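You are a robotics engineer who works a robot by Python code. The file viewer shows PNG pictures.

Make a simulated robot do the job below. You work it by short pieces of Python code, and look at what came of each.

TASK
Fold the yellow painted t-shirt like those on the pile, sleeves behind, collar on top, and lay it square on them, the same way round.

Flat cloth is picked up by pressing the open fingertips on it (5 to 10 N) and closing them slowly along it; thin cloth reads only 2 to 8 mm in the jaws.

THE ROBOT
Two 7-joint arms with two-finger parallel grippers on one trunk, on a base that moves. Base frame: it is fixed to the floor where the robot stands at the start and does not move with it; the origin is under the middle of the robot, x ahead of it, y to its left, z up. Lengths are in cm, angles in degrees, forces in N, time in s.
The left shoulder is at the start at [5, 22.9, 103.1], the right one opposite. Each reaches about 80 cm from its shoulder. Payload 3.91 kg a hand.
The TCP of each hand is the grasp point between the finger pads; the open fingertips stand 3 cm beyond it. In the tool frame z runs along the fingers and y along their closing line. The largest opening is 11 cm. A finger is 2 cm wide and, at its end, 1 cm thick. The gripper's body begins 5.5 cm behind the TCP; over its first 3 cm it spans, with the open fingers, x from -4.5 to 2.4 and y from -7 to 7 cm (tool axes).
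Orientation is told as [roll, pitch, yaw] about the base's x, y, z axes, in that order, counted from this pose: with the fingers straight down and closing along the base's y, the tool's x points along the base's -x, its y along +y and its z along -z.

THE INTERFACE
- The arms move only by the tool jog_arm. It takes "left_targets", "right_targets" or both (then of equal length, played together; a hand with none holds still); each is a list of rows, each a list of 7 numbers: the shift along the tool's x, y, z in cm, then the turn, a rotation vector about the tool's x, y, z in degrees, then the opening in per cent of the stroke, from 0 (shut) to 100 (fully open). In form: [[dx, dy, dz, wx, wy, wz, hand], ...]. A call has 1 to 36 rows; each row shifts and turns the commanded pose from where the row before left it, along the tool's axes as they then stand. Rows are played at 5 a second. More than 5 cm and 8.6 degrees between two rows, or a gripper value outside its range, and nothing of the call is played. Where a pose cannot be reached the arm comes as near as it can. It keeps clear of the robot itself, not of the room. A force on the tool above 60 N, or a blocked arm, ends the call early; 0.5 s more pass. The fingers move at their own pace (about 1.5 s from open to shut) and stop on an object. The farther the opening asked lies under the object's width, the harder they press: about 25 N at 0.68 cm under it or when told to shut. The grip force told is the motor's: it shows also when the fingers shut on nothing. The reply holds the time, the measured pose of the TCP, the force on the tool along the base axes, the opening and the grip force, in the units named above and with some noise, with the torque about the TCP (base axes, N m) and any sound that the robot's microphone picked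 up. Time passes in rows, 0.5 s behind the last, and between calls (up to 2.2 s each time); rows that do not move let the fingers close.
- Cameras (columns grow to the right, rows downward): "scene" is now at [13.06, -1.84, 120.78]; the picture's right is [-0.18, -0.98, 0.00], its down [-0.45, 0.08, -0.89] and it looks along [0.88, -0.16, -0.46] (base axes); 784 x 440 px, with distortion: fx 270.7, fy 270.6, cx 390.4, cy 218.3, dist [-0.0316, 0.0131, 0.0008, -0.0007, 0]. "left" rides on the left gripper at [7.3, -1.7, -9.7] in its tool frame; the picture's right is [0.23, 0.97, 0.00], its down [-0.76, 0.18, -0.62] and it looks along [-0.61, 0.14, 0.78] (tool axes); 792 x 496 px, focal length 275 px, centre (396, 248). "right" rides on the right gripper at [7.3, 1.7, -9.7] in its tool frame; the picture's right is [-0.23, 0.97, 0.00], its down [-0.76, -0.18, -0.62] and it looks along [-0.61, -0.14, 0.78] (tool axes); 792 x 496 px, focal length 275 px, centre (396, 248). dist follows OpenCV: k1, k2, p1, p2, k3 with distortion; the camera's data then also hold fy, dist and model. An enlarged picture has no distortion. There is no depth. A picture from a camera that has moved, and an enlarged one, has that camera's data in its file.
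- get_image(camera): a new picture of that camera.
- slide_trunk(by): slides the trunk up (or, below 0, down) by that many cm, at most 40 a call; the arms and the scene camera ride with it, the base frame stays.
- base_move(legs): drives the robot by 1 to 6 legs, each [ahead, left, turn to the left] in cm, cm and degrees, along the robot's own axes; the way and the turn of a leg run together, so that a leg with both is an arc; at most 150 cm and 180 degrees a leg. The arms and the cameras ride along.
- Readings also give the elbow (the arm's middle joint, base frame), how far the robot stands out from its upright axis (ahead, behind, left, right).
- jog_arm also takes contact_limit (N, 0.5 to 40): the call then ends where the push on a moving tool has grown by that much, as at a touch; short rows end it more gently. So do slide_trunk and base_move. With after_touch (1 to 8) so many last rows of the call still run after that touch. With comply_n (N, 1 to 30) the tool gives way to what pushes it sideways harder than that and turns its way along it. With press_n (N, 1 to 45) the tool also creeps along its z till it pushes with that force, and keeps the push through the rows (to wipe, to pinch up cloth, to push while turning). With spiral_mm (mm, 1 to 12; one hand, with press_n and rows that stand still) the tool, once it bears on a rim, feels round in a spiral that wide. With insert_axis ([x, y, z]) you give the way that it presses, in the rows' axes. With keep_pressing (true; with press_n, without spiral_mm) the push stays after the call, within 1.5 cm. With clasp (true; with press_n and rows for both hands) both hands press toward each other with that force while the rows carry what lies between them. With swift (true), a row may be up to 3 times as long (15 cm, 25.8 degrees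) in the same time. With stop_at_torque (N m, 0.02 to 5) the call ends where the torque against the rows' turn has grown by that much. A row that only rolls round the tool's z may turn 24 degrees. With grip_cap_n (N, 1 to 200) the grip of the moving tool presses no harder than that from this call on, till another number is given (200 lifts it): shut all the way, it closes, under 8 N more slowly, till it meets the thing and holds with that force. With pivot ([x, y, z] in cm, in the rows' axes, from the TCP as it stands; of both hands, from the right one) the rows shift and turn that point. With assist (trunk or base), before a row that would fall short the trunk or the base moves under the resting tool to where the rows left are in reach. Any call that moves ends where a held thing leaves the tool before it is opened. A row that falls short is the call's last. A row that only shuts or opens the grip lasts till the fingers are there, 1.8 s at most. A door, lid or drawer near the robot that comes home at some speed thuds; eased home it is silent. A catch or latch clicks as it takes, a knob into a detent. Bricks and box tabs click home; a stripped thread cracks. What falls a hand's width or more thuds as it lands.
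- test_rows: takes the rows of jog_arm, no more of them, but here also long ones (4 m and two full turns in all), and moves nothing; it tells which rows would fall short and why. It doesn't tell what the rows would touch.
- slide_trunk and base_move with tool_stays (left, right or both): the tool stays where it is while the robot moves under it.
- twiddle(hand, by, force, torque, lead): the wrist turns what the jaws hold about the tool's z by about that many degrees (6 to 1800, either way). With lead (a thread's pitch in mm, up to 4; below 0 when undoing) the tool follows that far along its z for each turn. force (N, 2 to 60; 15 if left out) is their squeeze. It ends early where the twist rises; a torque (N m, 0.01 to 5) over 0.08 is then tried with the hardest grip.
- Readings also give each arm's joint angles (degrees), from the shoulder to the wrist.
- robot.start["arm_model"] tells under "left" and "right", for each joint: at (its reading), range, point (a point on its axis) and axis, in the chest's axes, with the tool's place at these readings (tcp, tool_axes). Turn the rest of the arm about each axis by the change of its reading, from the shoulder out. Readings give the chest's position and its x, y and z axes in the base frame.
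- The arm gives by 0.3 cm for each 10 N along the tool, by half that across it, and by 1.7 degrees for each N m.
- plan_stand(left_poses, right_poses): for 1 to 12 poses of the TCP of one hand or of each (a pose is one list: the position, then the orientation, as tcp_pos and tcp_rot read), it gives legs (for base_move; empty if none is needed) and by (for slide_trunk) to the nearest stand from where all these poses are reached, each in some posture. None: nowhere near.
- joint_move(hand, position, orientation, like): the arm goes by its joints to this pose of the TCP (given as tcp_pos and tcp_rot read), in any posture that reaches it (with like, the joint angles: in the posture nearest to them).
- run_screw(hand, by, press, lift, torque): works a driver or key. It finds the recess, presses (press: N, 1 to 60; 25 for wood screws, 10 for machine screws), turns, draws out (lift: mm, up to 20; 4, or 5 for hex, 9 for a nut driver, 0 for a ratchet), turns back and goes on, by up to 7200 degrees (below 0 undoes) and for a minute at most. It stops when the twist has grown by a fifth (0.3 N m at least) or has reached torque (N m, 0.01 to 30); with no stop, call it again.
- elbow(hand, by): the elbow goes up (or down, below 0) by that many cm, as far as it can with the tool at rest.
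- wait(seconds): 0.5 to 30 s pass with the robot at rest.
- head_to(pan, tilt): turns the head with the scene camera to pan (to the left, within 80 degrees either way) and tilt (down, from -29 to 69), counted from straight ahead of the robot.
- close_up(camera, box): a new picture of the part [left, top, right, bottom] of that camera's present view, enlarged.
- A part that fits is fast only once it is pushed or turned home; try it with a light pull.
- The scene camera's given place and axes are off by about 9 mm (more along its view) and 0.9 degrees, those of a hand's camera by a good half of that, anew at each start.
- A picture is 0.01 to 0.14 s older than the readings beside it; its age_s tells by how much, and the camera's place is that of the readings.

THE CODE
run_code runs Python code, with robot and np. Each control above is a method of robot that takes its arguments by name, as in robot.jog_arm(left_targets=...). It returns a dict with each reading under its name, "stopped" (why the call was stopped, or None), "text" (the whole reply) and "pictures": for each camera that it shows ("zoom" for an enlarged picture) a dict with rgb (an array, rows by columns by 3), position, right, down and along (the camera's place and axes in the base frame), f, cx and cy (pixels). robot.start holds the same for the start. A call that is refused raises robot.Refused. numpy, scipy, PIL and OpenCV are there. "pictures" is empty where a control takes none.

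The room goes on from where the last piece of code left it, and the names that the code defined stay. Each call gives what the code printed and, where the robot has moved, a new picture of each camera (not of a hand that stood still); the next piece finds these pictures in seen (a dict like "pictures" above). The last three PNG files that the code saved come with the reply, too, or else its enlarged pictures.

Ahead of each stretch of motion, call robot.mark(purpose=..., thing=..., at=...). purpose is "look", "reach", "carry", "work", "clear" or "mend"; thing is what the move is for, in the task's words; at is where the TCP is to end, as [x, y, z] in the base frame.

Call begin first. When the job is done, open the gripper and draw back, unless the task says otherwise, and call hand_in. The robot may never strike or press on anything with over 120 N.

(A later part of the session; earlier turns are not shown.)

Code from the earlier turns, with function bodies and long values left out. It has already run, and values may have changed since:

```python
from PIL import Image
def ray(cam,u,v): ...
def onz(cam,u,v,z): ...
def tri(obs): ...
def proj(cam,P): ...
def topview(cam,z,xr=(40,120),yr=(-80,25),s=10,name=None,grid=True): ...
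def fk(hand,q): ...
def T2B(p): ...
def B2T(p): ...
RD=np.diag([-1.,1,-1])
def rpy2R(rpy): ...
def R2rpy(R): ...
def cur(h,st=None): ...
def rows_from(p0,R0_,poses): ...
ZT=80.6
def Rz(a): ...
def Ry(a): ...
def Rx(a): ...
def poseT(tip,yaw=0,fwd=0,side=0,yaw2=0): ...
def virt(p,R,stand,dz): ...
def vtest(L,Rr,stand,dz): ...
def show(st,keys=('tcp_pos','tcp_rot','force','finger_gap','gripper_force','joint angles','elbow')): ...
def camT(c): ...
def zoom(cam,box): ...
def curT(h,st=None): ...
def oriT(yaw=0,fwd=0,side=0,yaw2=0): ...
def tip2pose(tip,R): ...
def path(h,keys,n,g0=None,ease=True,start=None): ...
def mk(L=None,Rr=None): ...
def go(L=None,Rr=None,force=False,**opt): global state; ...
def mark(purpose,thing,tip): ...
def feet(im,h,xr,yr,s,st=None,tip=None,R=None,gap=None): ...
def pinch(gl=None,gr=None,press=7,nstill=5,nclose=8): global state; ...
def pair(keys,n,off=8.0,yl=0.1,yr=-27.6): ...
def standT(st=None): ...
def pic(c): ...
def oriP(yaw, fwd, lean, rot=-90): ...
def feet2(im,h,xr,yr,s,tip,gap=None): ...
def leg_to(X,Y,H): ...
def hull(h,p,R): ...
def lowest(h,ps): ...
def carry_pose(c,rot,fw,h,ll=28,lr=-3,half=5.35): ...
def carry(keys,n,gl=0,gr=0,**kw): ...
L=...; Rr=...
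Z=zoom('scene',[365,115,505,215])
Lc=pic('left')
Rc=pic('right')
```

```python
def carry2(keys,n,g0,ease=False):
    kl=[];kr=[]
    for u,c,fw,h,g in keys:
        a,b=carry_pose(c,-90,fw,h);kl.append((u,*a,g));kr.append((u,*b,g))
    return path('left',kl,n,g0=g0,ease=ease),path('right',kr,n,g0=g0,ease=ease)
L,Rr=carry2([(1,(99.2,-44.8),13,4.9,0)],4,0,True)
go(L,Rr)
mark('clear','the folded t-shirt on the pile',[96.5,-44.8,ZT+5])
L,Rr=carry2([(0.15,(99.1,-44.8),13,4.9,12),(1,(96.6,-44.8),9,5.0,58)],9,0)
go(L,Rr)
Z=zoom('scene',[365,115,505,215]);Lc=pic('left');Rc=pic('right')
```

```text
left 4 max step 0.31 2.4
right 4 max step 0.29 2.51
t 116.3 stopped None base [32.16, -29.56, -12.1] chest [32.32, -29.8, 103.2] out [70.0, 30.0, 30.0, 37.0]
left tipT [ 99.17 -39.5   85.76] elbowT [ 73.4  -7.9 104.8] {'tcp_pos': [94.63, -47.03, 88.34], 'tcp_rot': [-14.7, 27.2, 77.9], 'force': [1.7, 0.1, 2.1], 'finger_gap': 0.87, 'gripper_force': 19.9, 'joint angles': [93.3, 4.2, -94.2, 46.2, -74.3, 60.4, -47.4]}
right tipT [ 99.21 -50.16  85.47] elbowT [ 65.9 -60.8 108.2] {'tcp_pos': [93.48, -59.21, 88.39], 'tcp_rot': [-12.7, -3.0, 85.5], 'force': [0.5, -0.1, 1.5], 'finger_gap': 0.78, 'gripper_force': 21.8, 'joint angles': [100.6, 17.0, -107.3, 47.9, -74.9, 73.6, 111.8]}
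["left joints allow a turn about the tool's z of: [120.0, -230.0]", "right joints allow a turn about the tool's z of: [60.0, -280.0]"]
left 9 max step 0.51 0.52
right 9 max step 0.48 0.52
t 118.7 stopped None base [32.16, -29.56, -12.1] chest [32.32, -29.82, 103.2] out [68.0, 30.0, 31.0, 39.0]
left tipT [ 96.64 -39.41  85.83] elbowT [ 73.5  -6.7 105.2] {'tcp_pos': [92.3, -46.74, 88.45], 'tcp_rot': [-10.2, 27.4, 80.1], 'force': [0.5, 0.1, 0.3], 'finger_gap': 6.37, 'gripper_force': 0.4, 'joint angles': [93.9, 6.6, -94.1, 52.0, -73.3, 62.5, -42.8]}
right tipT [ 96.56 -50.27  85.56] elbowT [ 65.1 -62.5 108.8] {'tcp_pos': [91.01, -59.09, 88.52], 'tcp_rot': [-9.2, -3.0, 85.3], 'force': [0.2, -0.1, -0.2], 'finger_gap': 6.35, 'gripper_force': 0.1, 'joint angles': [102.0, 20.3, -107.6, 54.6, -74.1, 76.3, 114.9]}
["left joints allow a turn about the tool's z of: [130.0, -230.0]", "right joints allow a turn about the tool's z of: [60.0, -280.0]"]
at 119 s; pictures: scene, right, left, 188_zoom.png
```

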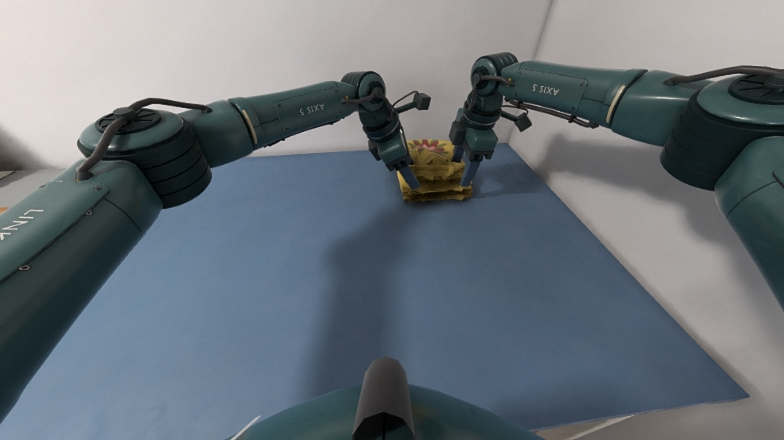

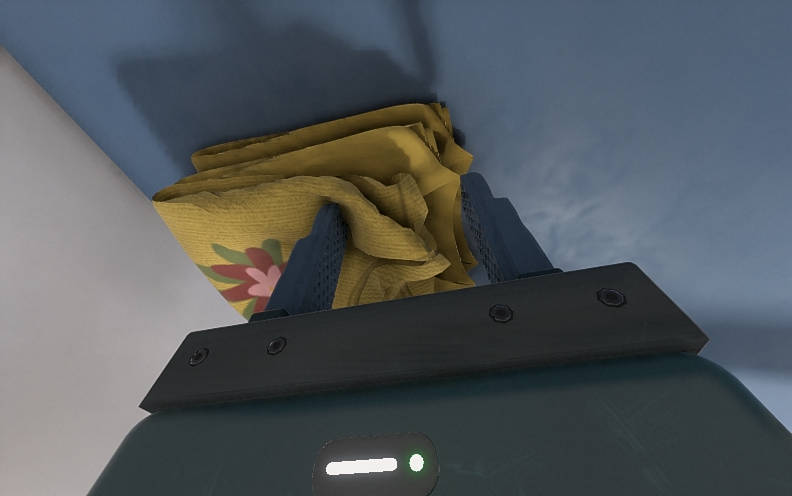

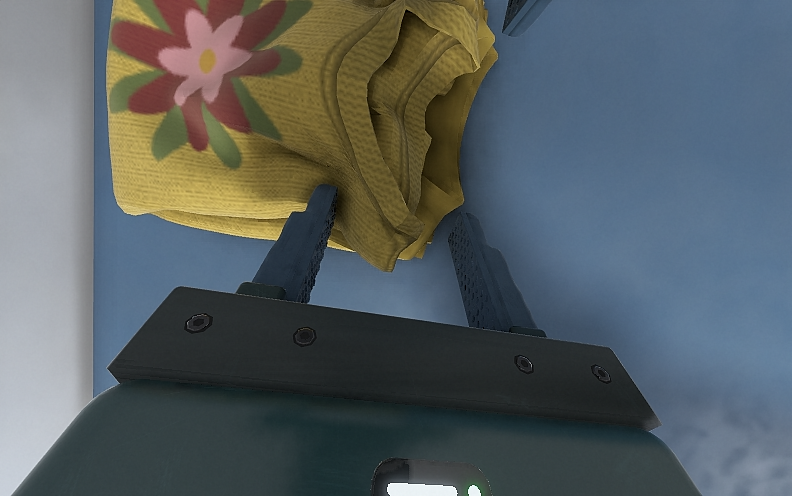

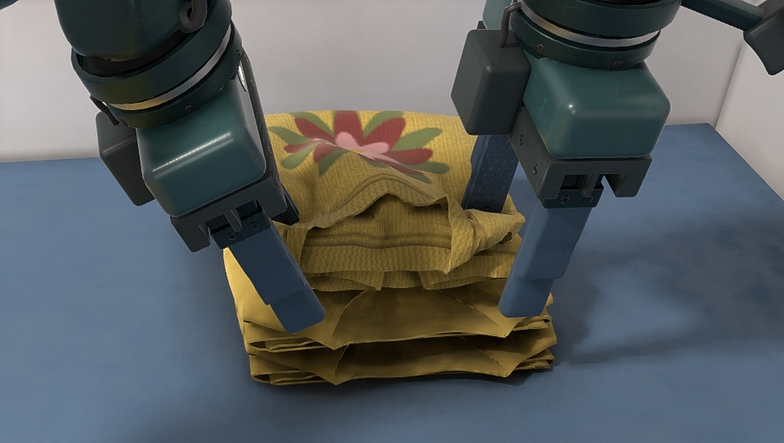

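```python
Zl=zoom('left',[240,0,540,290]);Zr=zoom('right',[270,110,500,320])
print('flower',tri([(Z,343,151),(Lc,208,62),(Rc,265,282)]))
print('collar tip R',tri([(Z,447,270),(Lc,477,66),(Rc,449,263)]))
print('collar tip L',tri([(Z,302,272),(Lc,417,236)]))
print('neck front',tri([(Z,387,194),(Lc,370,85)]),tri([(Z,387,194),(Lc,392,35)]))
print('hem R',tri([(Z,523,240),(Rc,408,174)]))
Image.fromarray(Zl['rgb']).save('a.png');Image.fromarray(Zr['rgb']).save('b.png')
Image.fromarray(topview(Lc,86.3,(90,116),(-56,-32),24)).save('c.png')
```

```text
flower (array([108.19, -44.71,  85.48]), [0.56, 0.54, 0.27])
collar tip R (array([ 94.23, -46.57,  86.43]), [0.3, 0.1, 0.25])
collar tip L (array([ 95.09, -38.82,  86.66]), [0.47, 0.47])
neck front (array([ 98.5 , -44.17,  88.56]), [0.04, 0.04]) (array([ 97.79, -44.72,  89.36]), [0.9, 0.9])
hem R (array([ 96.09, -51.6 ,  86.03]), [1.0, 1.0])
at 119 s; pictures: a.png, b.png, c.png
```

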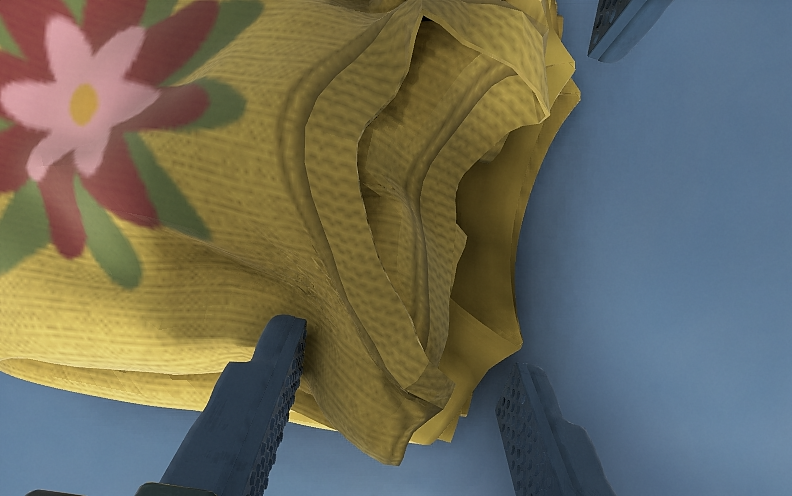

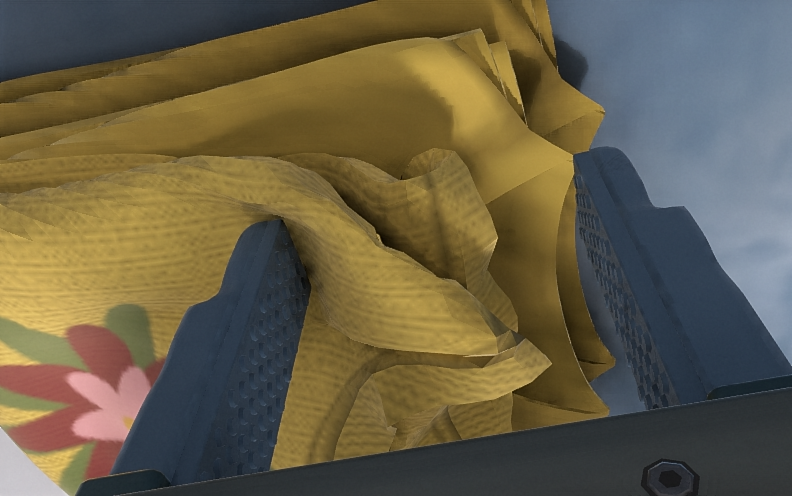

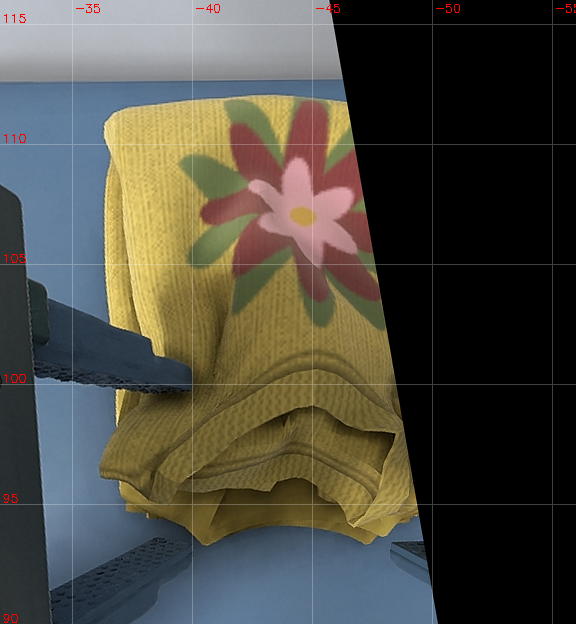

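```python
def oP(yaw,lean,fw): return Rz(-90)@Rx(fw)@Ry(-lean)@Rz(yaw)@RD
def inner(tip,R,gap):
    # centre of the fingertips when the far (+X) finger's end is at 'tip'
    y=R[:,1]*np.sign(R[0,1]);return np.array(tip,float)-y*(gap/2+0.5)
RL=oP(180,28,9);RR=oP(-180,-10,9)
mark('work','smooth the shoulders of the t-shirt on the pile',[92.5,-51,85])
L=path('left',[(0.5,inner([99.8,-39.5,85.7],RL,6.37),RL,58),(1,inner([99.0,-39.7,85.6],RL,6.37),RL,58)],18,g0=58)
Rr=path('right',[(0.2,inner([99.6,-49.8,88.2],RR,6.37),RR,58),(0.42,inner([97.2,-48.2,88.4],RR,6.37),RR,58),(0.65,inner([96.9,-48.3,85.4],RR,6.37),RR,58),(1,inner([96.2,-51.1,85.0],RR,6.37),RR,58)],18,g0=58)
go(L,Rr)
Z=zoom('scene',[365,115,505,215]);Lc=pic('left');Rc=pic('right')
```

```text
left 18 max step 0.13 0.04
right 18 max step 1.19 2.22
t 122.5 stopped None base [32.16, -29.56, -12.1] chest [32.32, -29.81, 103.02] out [66.0, 30.0, 32.0, 45.0]
left tipT [ 95.41 -39.72  85.05] elbowT [ 73.6  -5.8 105.3] {'tcp_pos': [91.04, -46.91, 87.66], 'tcp_rot': [-10.4, 27.9, 79.9], 'force': [1.0, 0.1, 1.2], 'finger_gap': 6.37, 'gripper_force': 1.1, 'joint angles': [94.7, 8.2, -96.9, 57.1, -72.4, 59.3, -40.0]}
right tipT [ 92.54 -51.06  84.47] elbowT [ 62.1 -67.7 108.6] {'tcp_pos': [86.92, -59.85, 87.39], 'tcp_rot': [-9.2, -9.6, 86.1], 'force': [0.3, 0.8, 1.4], 'finger_gap': 6.35, 'gripper_force': 0.1, 'joint angles': [103.0, 31.5, -107.6, 70.1, -71.6, 71.2, 117.8]}
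["left joints allow a turn about the tool's z of: [130.0, -220.0]", "right joints allow a turn about the tool's z of: [70.0, -290.0]"]
at 123 s; pictures: scene, right, left, 196_zoom.png
```

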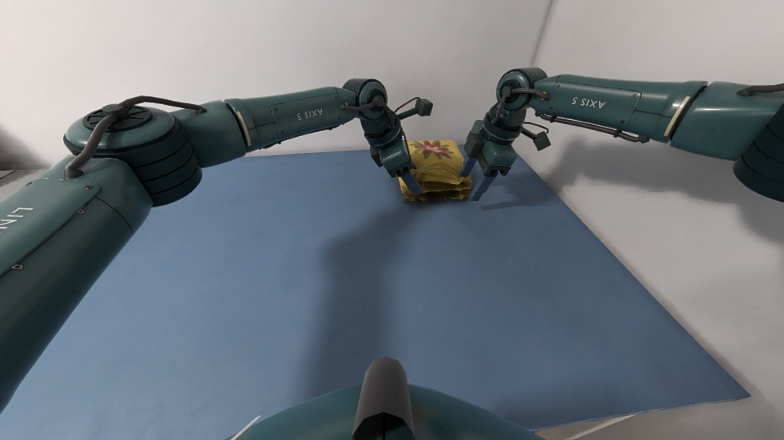

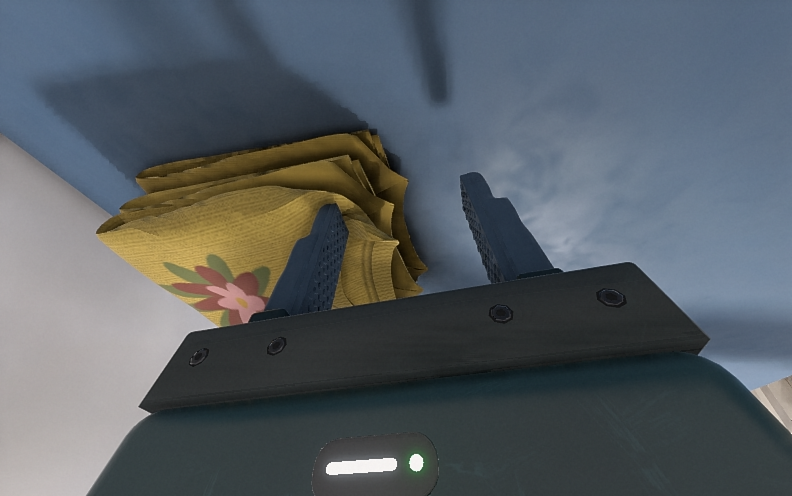

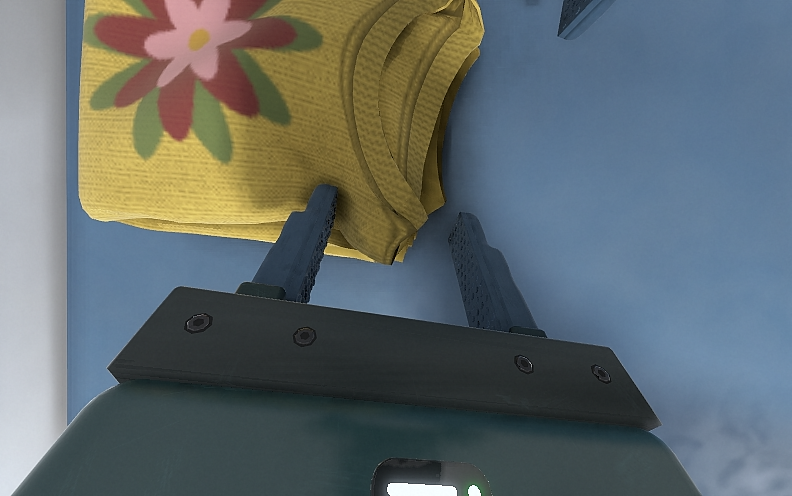

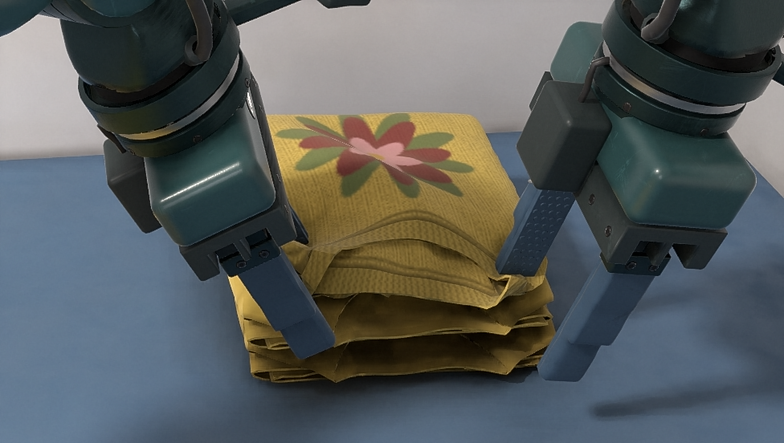

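```python
mark('clear','the folded t-shirt on the pile',[92,-48,96])
tl,_=curT('left');tr,_=curT('right')
L=path('left',[(0.35,tl+np.array([0,0.3,4]),oP(180,28,9),58),(1,[92,-31,97],oP(180,22,9),70)],10,g0=58)
Rr=path('right',[(0.35,tr+np.array([0.2,0,4]),oP(-180,-5,9),58),(1,[92.5,-48.5,97],oP(-180,2,9),70)],10,g0=58)
go(L,Rr)
Z=zoom('scene',[380,125,490,210]);Lc=pic('left');Rc=pic('right')
```

```text
left 10 max step 2.83 1.21
right 10 max step 1.86 1.71
t 125.0 stopped None base [32.16, -29.56, -12.1] chest [32.34, -29.82, 103.02] out [65.0, 30.0, 39.0, 39.0]
left tipT [ 92.05 -30.91  97.05] elbowT [ 71.7   1.4 112.5] {'tcp_pos': [88.48, -38.13, 99.8], 'tcp_rot': [-9.5, 21.6, 81.0], 'force': [0.5, 0.2, 0.5], 'finger_gap': 7.68, 'gripper_force': 0.1, 'joint angles': [108.9, 21.3, -94.1, 72.0, -69.5, 74.9, -34.1]}
right tipT [ 92.56 -48.48  97.02] elbowT [ 63.  -62.2 115.3] {'tcp_pos': [87.23, -56.69, 99.98], 'tcp_rot': [-8.9, 1.8, 84.6], 'force': [-0.2, 0.2, 0.0], 'finger_gap': 7.68, 'gripper_force': 0.0, 'joint angles': [115.5, 20.4, -106.8, 62.0, -71.8, 88.4, 122.0]}
["left joints allow a turn about the tool's z of: [140.0, -230.0]", "right joints allow a turn about the tool's z of: [50.0, -290.0]"]
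at 125 s; pictures: scene, right, left, 202_zoom.png
```

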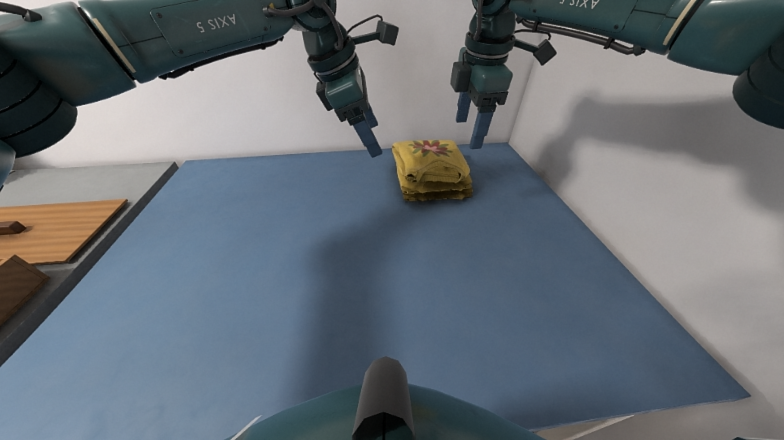

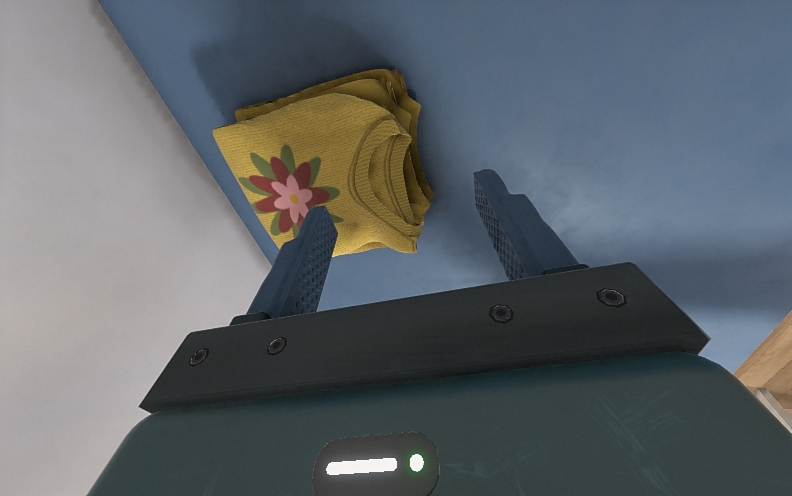

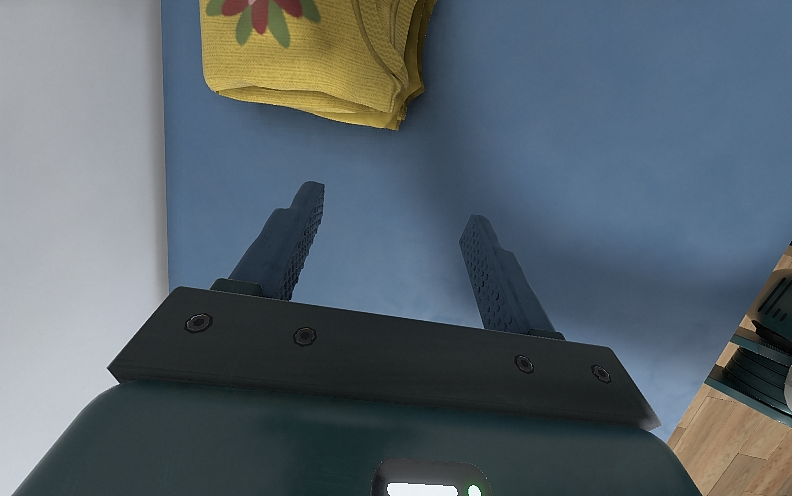

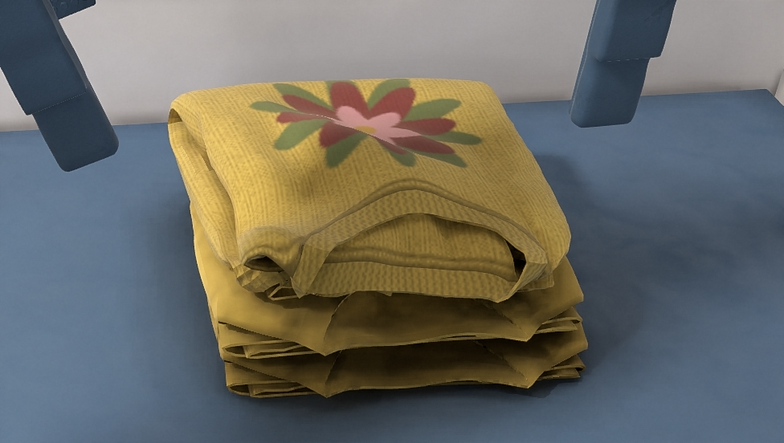

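```python
Zr=zoom('right',[195,55,455,270]);Zl=zoom('left',[190,0,450,140])
Image.fromarray(Zr['rgb']).save('a.png');Image.fromarray(Zl['rgb']).save('b.png')
Image.fromarray(np.hstack([topview(Rc,z,(88,118),(-58,-31),20) for z in (83.2,86)])).save('c.png')
print('flower',tri([(Z,368,130),(Rc,294,199)]))
print('collar R',tri([(Z,510,299),(Rc,411,137)]))
print('collar L',tri([(Z,298,296),(Rc,422,225),(Lc,408,85)]))
print('neck front',tri([(Z,415,213),(Rc,369,172)]))
print('far R',tri([(Z,487,82),(Rc,213,130)]))
print('far L',tri([(Z,170,110),(Lc,212,90)]))
print('shoulder L',tri([(Z,240,262),(Rc,416,252),(Lc,397,113)]))
print('pile collar R',tri([(Z,527,341),(Rc,419,116)]),'pile hem L',tri([(Z,228,391),(Lc,405,117)]))
```

```text
flower (array([105.86, -45.32,  86.49]), [0.1, 0.1])
collar R (array([ 93.16, -48.63,  85.16]), [0.26, 0.26])
collar L (array([ 93.64, -39.79,  85.65]), [0.31, 0.26, 0.07])
neck front (array([ 97.78, -46.09,  86.25]), [0.81, 0.81])
far R (array([111.06, -52.87,  85.89]), [0.22, 0.22])
far L (array([110.25, -36.26,  85.94]), [0.12, 0.12])
shoulder L (array([ 94.27, -37.37,  87.04]), [0.27, 0.33, 0.37])
pile collar R (array([ 92.51, -49.64,  83.33]), [0.42, 0.42]) pile hem L (array([ 93.63, -37.43,  81.34]), [0.65, 0.65])
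at 125 s; pictures: a.png, b.png, c.png
```

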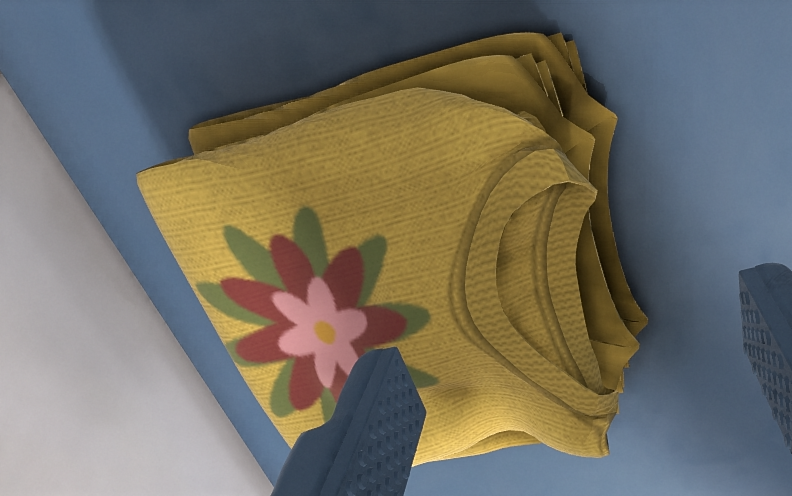

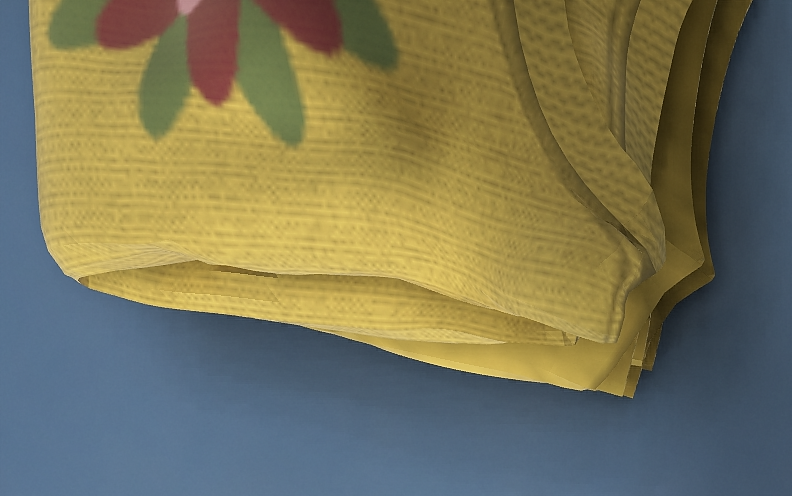

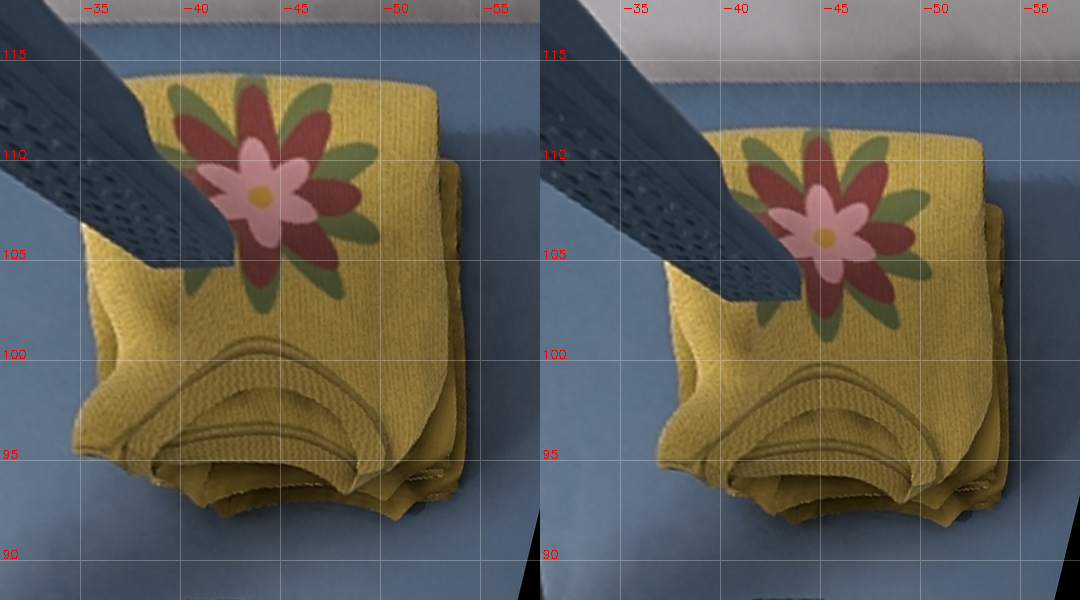

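```python
def edge_z(camA,ptsA,camB,polyB):
    out=[]
    P=np.array(polyB,float);D=np.vstack([np.linspace(P[i],P[i+1],30) for i in range(len(P)-1)])
    for u,v in ptsA:
        zs=np.arange(83,92,0.05);W=np.array([onz(camA,u,v,z) for z in zs]);uv=proj(camB,W)
        d=np.linalg.norm(uv[:,None]-D[None],axis=2).min(1);out.append(W[d.argmin()].round(1))
    return out
print(edge_z(Z,[(340,243),(380,222),(415,213),(460,223),(500,238)],Zr,[(565,181),(520,205),(498,250),(497,295),(530,340),(590,385)]))
for n,a,b in [('leaf near',(330,165),(437,383)),('leaf R',(481,139),(305,208)),('leaf farR',(460,102),(226,228)),('leaf nearR',(466,166),(385,237))]:
    print(n,tri([(Z,*a),(Zr,*b)]))
```

```text
[array([ 94.6, -41.3,  87.6]), array([ 93.9, -42.7,  88.9]), array([ 96.5, -44.9,  87.7]), array([ 97. , -47.2,  86.7]), array([ 96.1, -48.7,  86.4])]
leaf near (array([101.2 , -42.47,  87.33]), [0.18, 0.18])
leaf R (array([104.18, -50.41,  86.51]), [0.22, 0.22])
leaf farR (array([107.84, -50.37,  86.6 ]), [0.14, 0.14])
leaf nearR (array([101.26, -48.83,  86.8 ]), [0.25, 0.25])
at 125 s; pictures: none, as the robot has not moved
```

```python
mark('work','pat the folded t-shirt flat on the pile',[101.2,-44.3,85])
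L=path('left',[(0.6,[80,-19,99],oriT(90,8),80),(1,[77,-16,99],oriT(90,5),80)],16,g0=70)
Rr=path('right',[(0.5,[97,-46.5,94],oriT(-225,17),50),(0.85,[100.6,-44.5,89.8],oriT(-190,22),36),(1,[101.2,-44.3,88.2],oriT(-180,23),34)],16,g0=70)
if go(L,Rr):
    Rr=path('right',[(1,[101.2,-44.3,85.1],oriT(-180,23),34)],5,g0=34)
    Rr+= [Rr[-1]]*3
    go(None,Rr,contact_limit=6)
    Z=zoom('scene',[380,125,490,210])
    mark('clear','the folded t-shirt on the pile',[92,-44,97])
    Rr=path('right',[(0.45,[100.6,-44.3,90],oriT(-180,22),34),(1,[93,-44,98],oriT(-180,12),70)],10,g0=34)
    go(None,Rr)
    Z=zoom('scene',[380,125,490,210]);Rc=pic('right')
```

```text
left 16 max step 2.46 2.68
right 16 max step 1.36 7.41
t 128.5 stopped None base [32.16, -29.56, -12.1] chest [32.33, -29.82, 103.05] out [72.0, 30.0, 48.0, 35.0]
left tipT [ 76.98 -16.09  98.94] elbowT [ 65.   12.  116.9] {'tcp_pos': [74.89, -23.11, 101.93], 'tcp_rot': [-5.2, 0.0, 84.6], 'force': [0.5, 0.1, 0.1], 'finger_gap': 8.58, 'gripper_force': 0.1, 'joint angles': [125.2, 41.6, -98.9, 109.0, -65.4, 94.1, -16.8]}
right tipT [101.18 -44.38  88.08] elbowT [ 66.3 -58.8 109.1] {'tcp_pos': [95.5, -53.42, 90.85], 'tcp_rot': [0.1, 22.7, 174.6], 'force': [0.0, 0.2, 0.1], 'finger_gap': 3.77, 'gripper_force': 0.1, 'joint angles': [102.3, 13.3, -104.6, 54.5, -86.5, 68.7, 35.3]}
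["left joints allow a turn about the tool's z of: [160.0, -210.0]", "right joints allow a turn about the tool's z of: [140.0, -200.0]"]
right 8 max step 0.84 0.1
t 130.7 stopped stopped in row 7 (right hand): the force on the tool changed by as much as was asked; the commanded pose now lies on the row's line, as far along as the tool got base [32.16, -29.56, -12.1] chest [32.31, -29.81, 103.07] out [71.0, 30.0, 48.0, 36.0]
left tipT [ 76.97 -16.09  98.94] elbowT [ 65.   11.9 117. ] {'tcp_pos': [74.88, -23.11, 101.93], 'tcp_rot': [-5.2, 0.0, 84.6], 'force': [0.4, -0.1, -0.2], 'finger_gap': 8.58, 'gripper_force': 0.0, 'joint angles': [125.2, 41.6, -98.9, 109.0, -65.5, 94.1, -16.8]}
right tipT [101.26 -44.24  85.75] elbowT [ 66.4 -59.  108.5] {'tcp_pos': [95.54, -53.29, 88.5], 'tcp_rot': [0.0, 23.7, 174.5], 'force': [-0.4, 0.3, 3.0], 'finger_gap': 3.75, 'gripper_force': 0.1, 'joint angles': [101.2, 13.6, -107.6, 56.4, -86.9, 64.6, 37.5]}
["right joints allow a turn about the tool's z of: [130.0, -210.0]", "stopped in row 7 (right hand): the force on the tool changed by as much as was asked; the commanded pose now lies on the row's line, as far along as the tool got"]
right 10 max step 2.89 2.39
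t 133.1 stopped None base [32.16, -29.56, -12.1] chest [32.34, -29.82, 103.1] out [67.0, 30.0, 48.0, 37.0]
left tipT [ 77.   -16.11  98.93] elbowT [ 65.   11.9 117. ] {'tcp_pos': [74.91, -23.13, 101.92], 'tcp_rot': [-5.2, 0.0, 84.6], 'force': [0.3, -0.2, 0.1], 'finger_gap': 8.58, 'gripper_force': 0.0, 'joint angles': [125.2, 41.6, -98.9, 109.0, -65.5, 94.1, -16.8]}
right tipT [ 93.05 -44.01  97.84] elbowT [ 63.9 -60.7 114.9] {'tcp_pos': [87.97, -52.36, 100.78], 'tcp_rot': [-0.1, 11.9, 174.6], 'force': [0.3, 0.1, -0.1], 'finger_gap': 7.71, 'gripper_force': 0.1, 'joint angles': [113.8, 17.3, -101.2, 62.7, -75.3, 87.6, 37.4]}
["right joints allow a turn about the tool's z of: [140.0, -210.0]"]
at 133 s; pictures: scene, right, left, 212_zoom.png, 215_zoom.png
```

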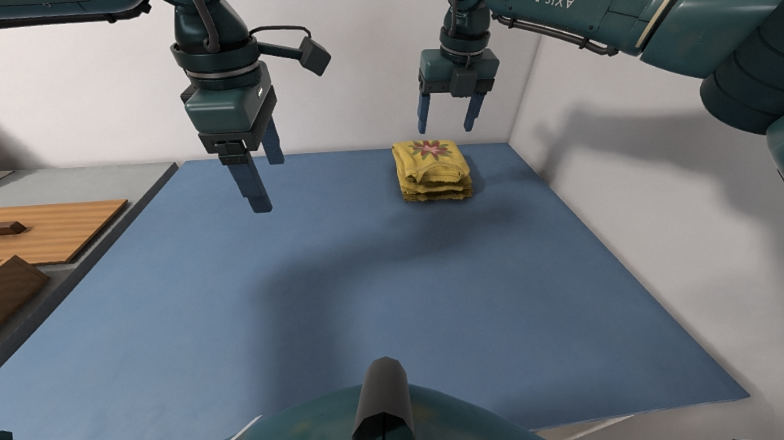

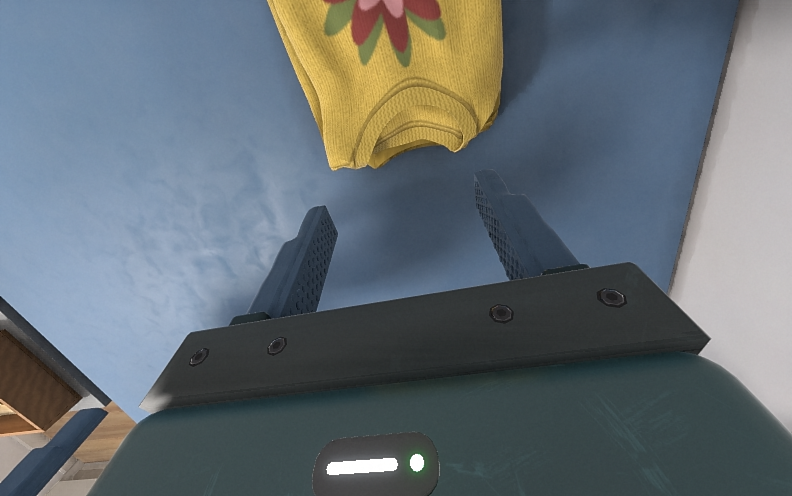

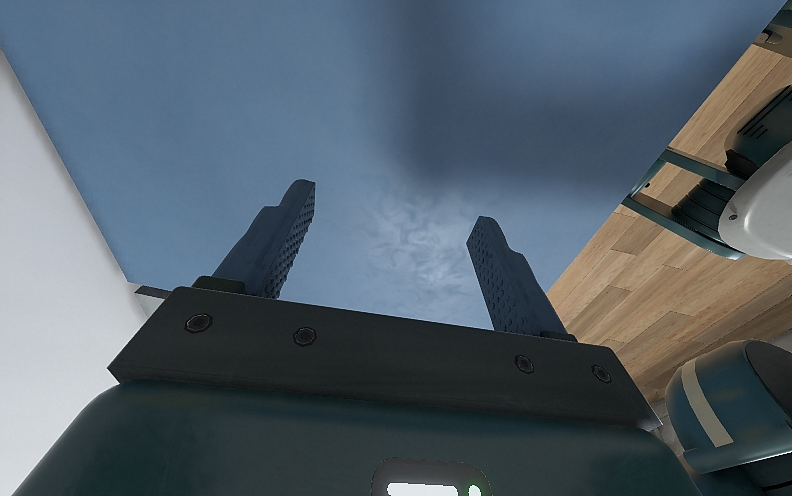

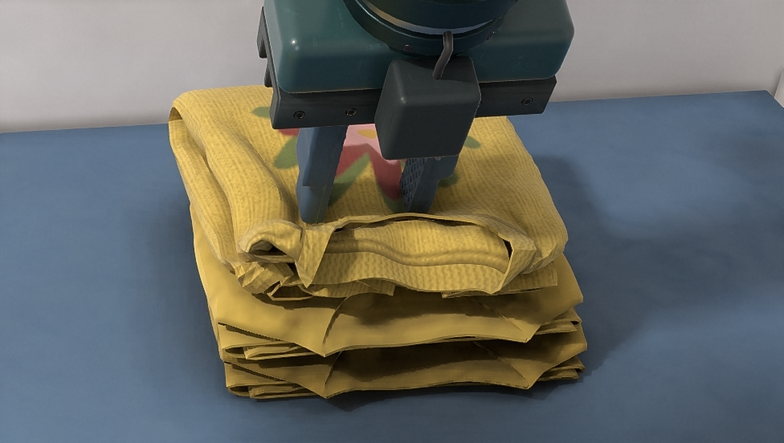

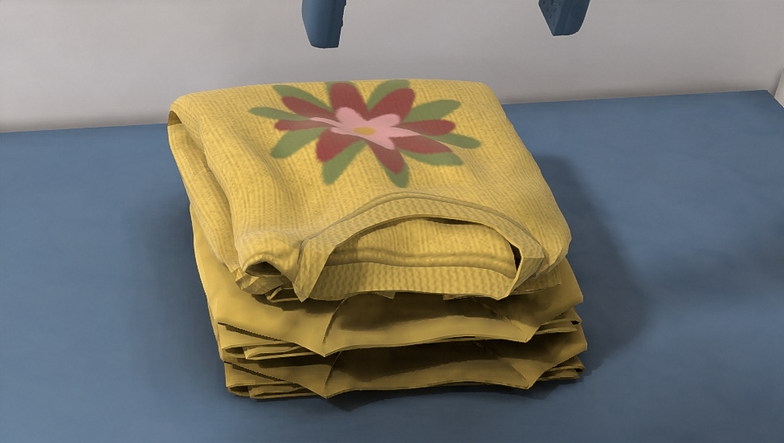

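```python
print('flower',tri([(Z,365,131),(Rc,389,-3)]),'leaf',tri([(Z,403,187),(Rc,406,67)]),'collarR',tri([(Z,500,300),(Rc,455,152)]),'collarL',tri([(Z,297,302),(Rc,369,166)]))
mark('clear','the folded t-shirt on the pile',[87,-39,104])
L=path('left',[(1,[73,-11,101],oriT(90,5),100)],7,g0=80)
Rr=path('right',[(1,[87,-39,104],oriT(-180,10),100)],7,g0=70)
go(L,Rr)
Z=zoom('scene',[370,115,500,215])
```

```text
flower (array([104.72, -45.31,  87.07]), [0.51, 0.51]) leaf (array([100.43, -45.83,  86.62]), [0.26, 0.26]) collarR (array([ 93.24, -48.55,  85.3 ]), [0.53, 0.53]) collarL (array([ 93.82, -40.3 ,  85.28]), [0.74, 0.74])
left 7 max step 1.36 0.04
right 7 max step 1.99 0.38
t 135.0 stopped None base [32.16, -29.56, -12.1] chest [32.33, -29.82, 103.1] out [61.0, 30.0, 52.0, 36.0]
left tipT [ 73.01 -10.97 101.03] elbowT [ 61.3  16.6 116. ] {'tcp_pos': [71.43, -17.64, 104.02], 'tcp_rot': [-4.8, 0.0, 84.6], 'force': [0.1, 0.3, 0.0], 'finger_gap': 10.88, 'gripper_force': 0.1, 'joint angles': [129.5, 52.2, -96.1, 117.0, -61.5, 99.8, -17.2]}
right tipT [ 87.08 -38.99 104.  ] elbowT [ 62.5 -59.4 118.6] {'tcp_pos': [82.59, -46.81, 106.96], 'tcp_rot': [0.1, 9.9, 174.7], 'force': [0.0, 0.2, -0.4], 'finger_gap': 10.81, 'gripper_force': 0.0, 'joint angles': [121.1, 15.3, -97.1, 69.0, -69.7, 95.3, 46.8]}
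["left joints allow a turn about the tool's z of: [160.0, -210.0]", "right joints allow a turn about the tool's z of: [130.0, -220.0]"]
at 135 s; pictures: scene, right, left, 220_zoom.png
```

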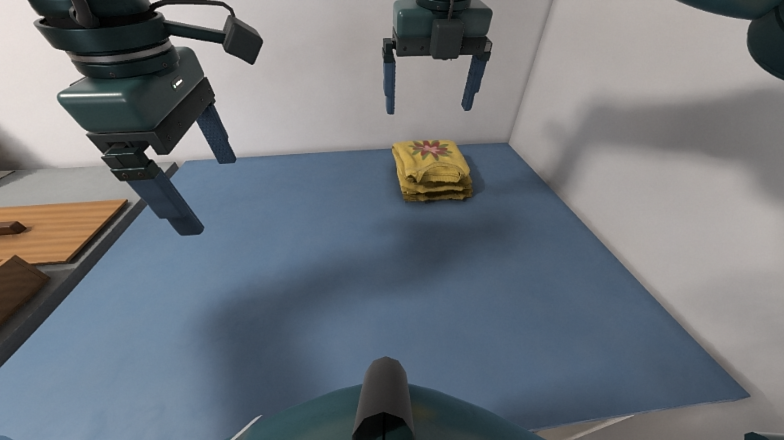

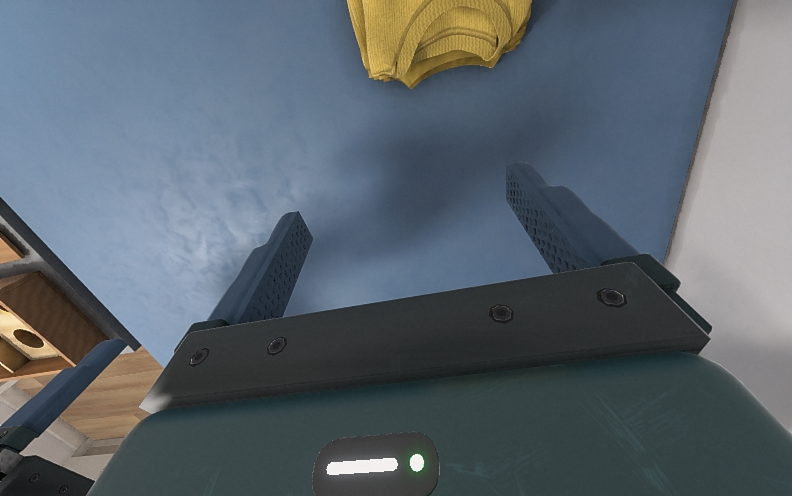

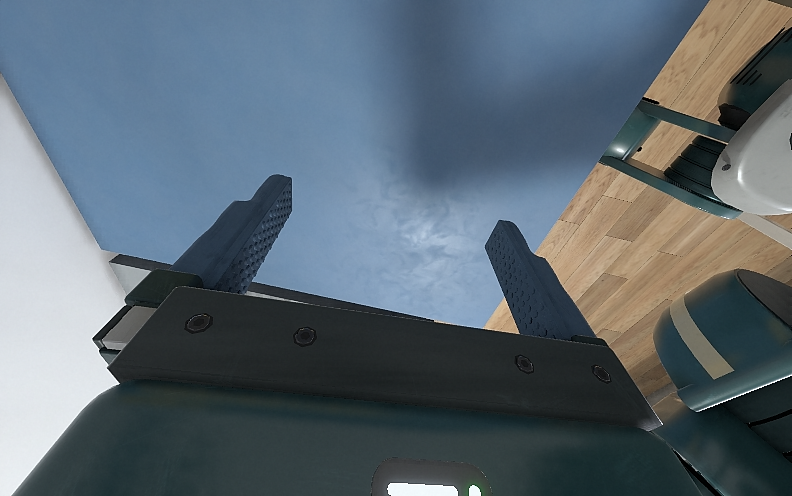

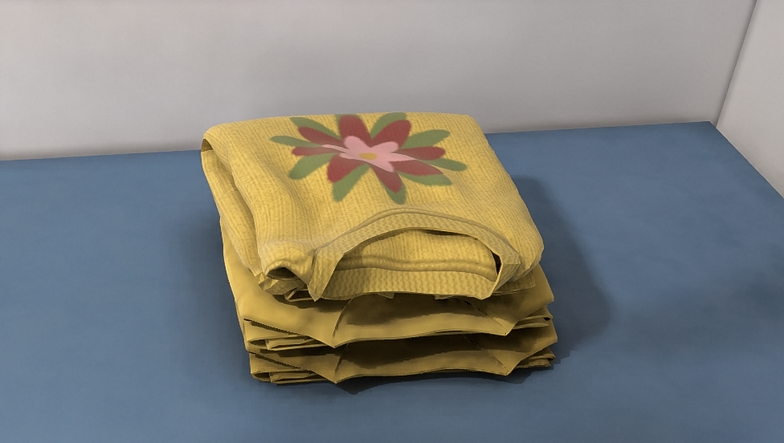

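Request:
hand_in()

```text
Handed in.
```

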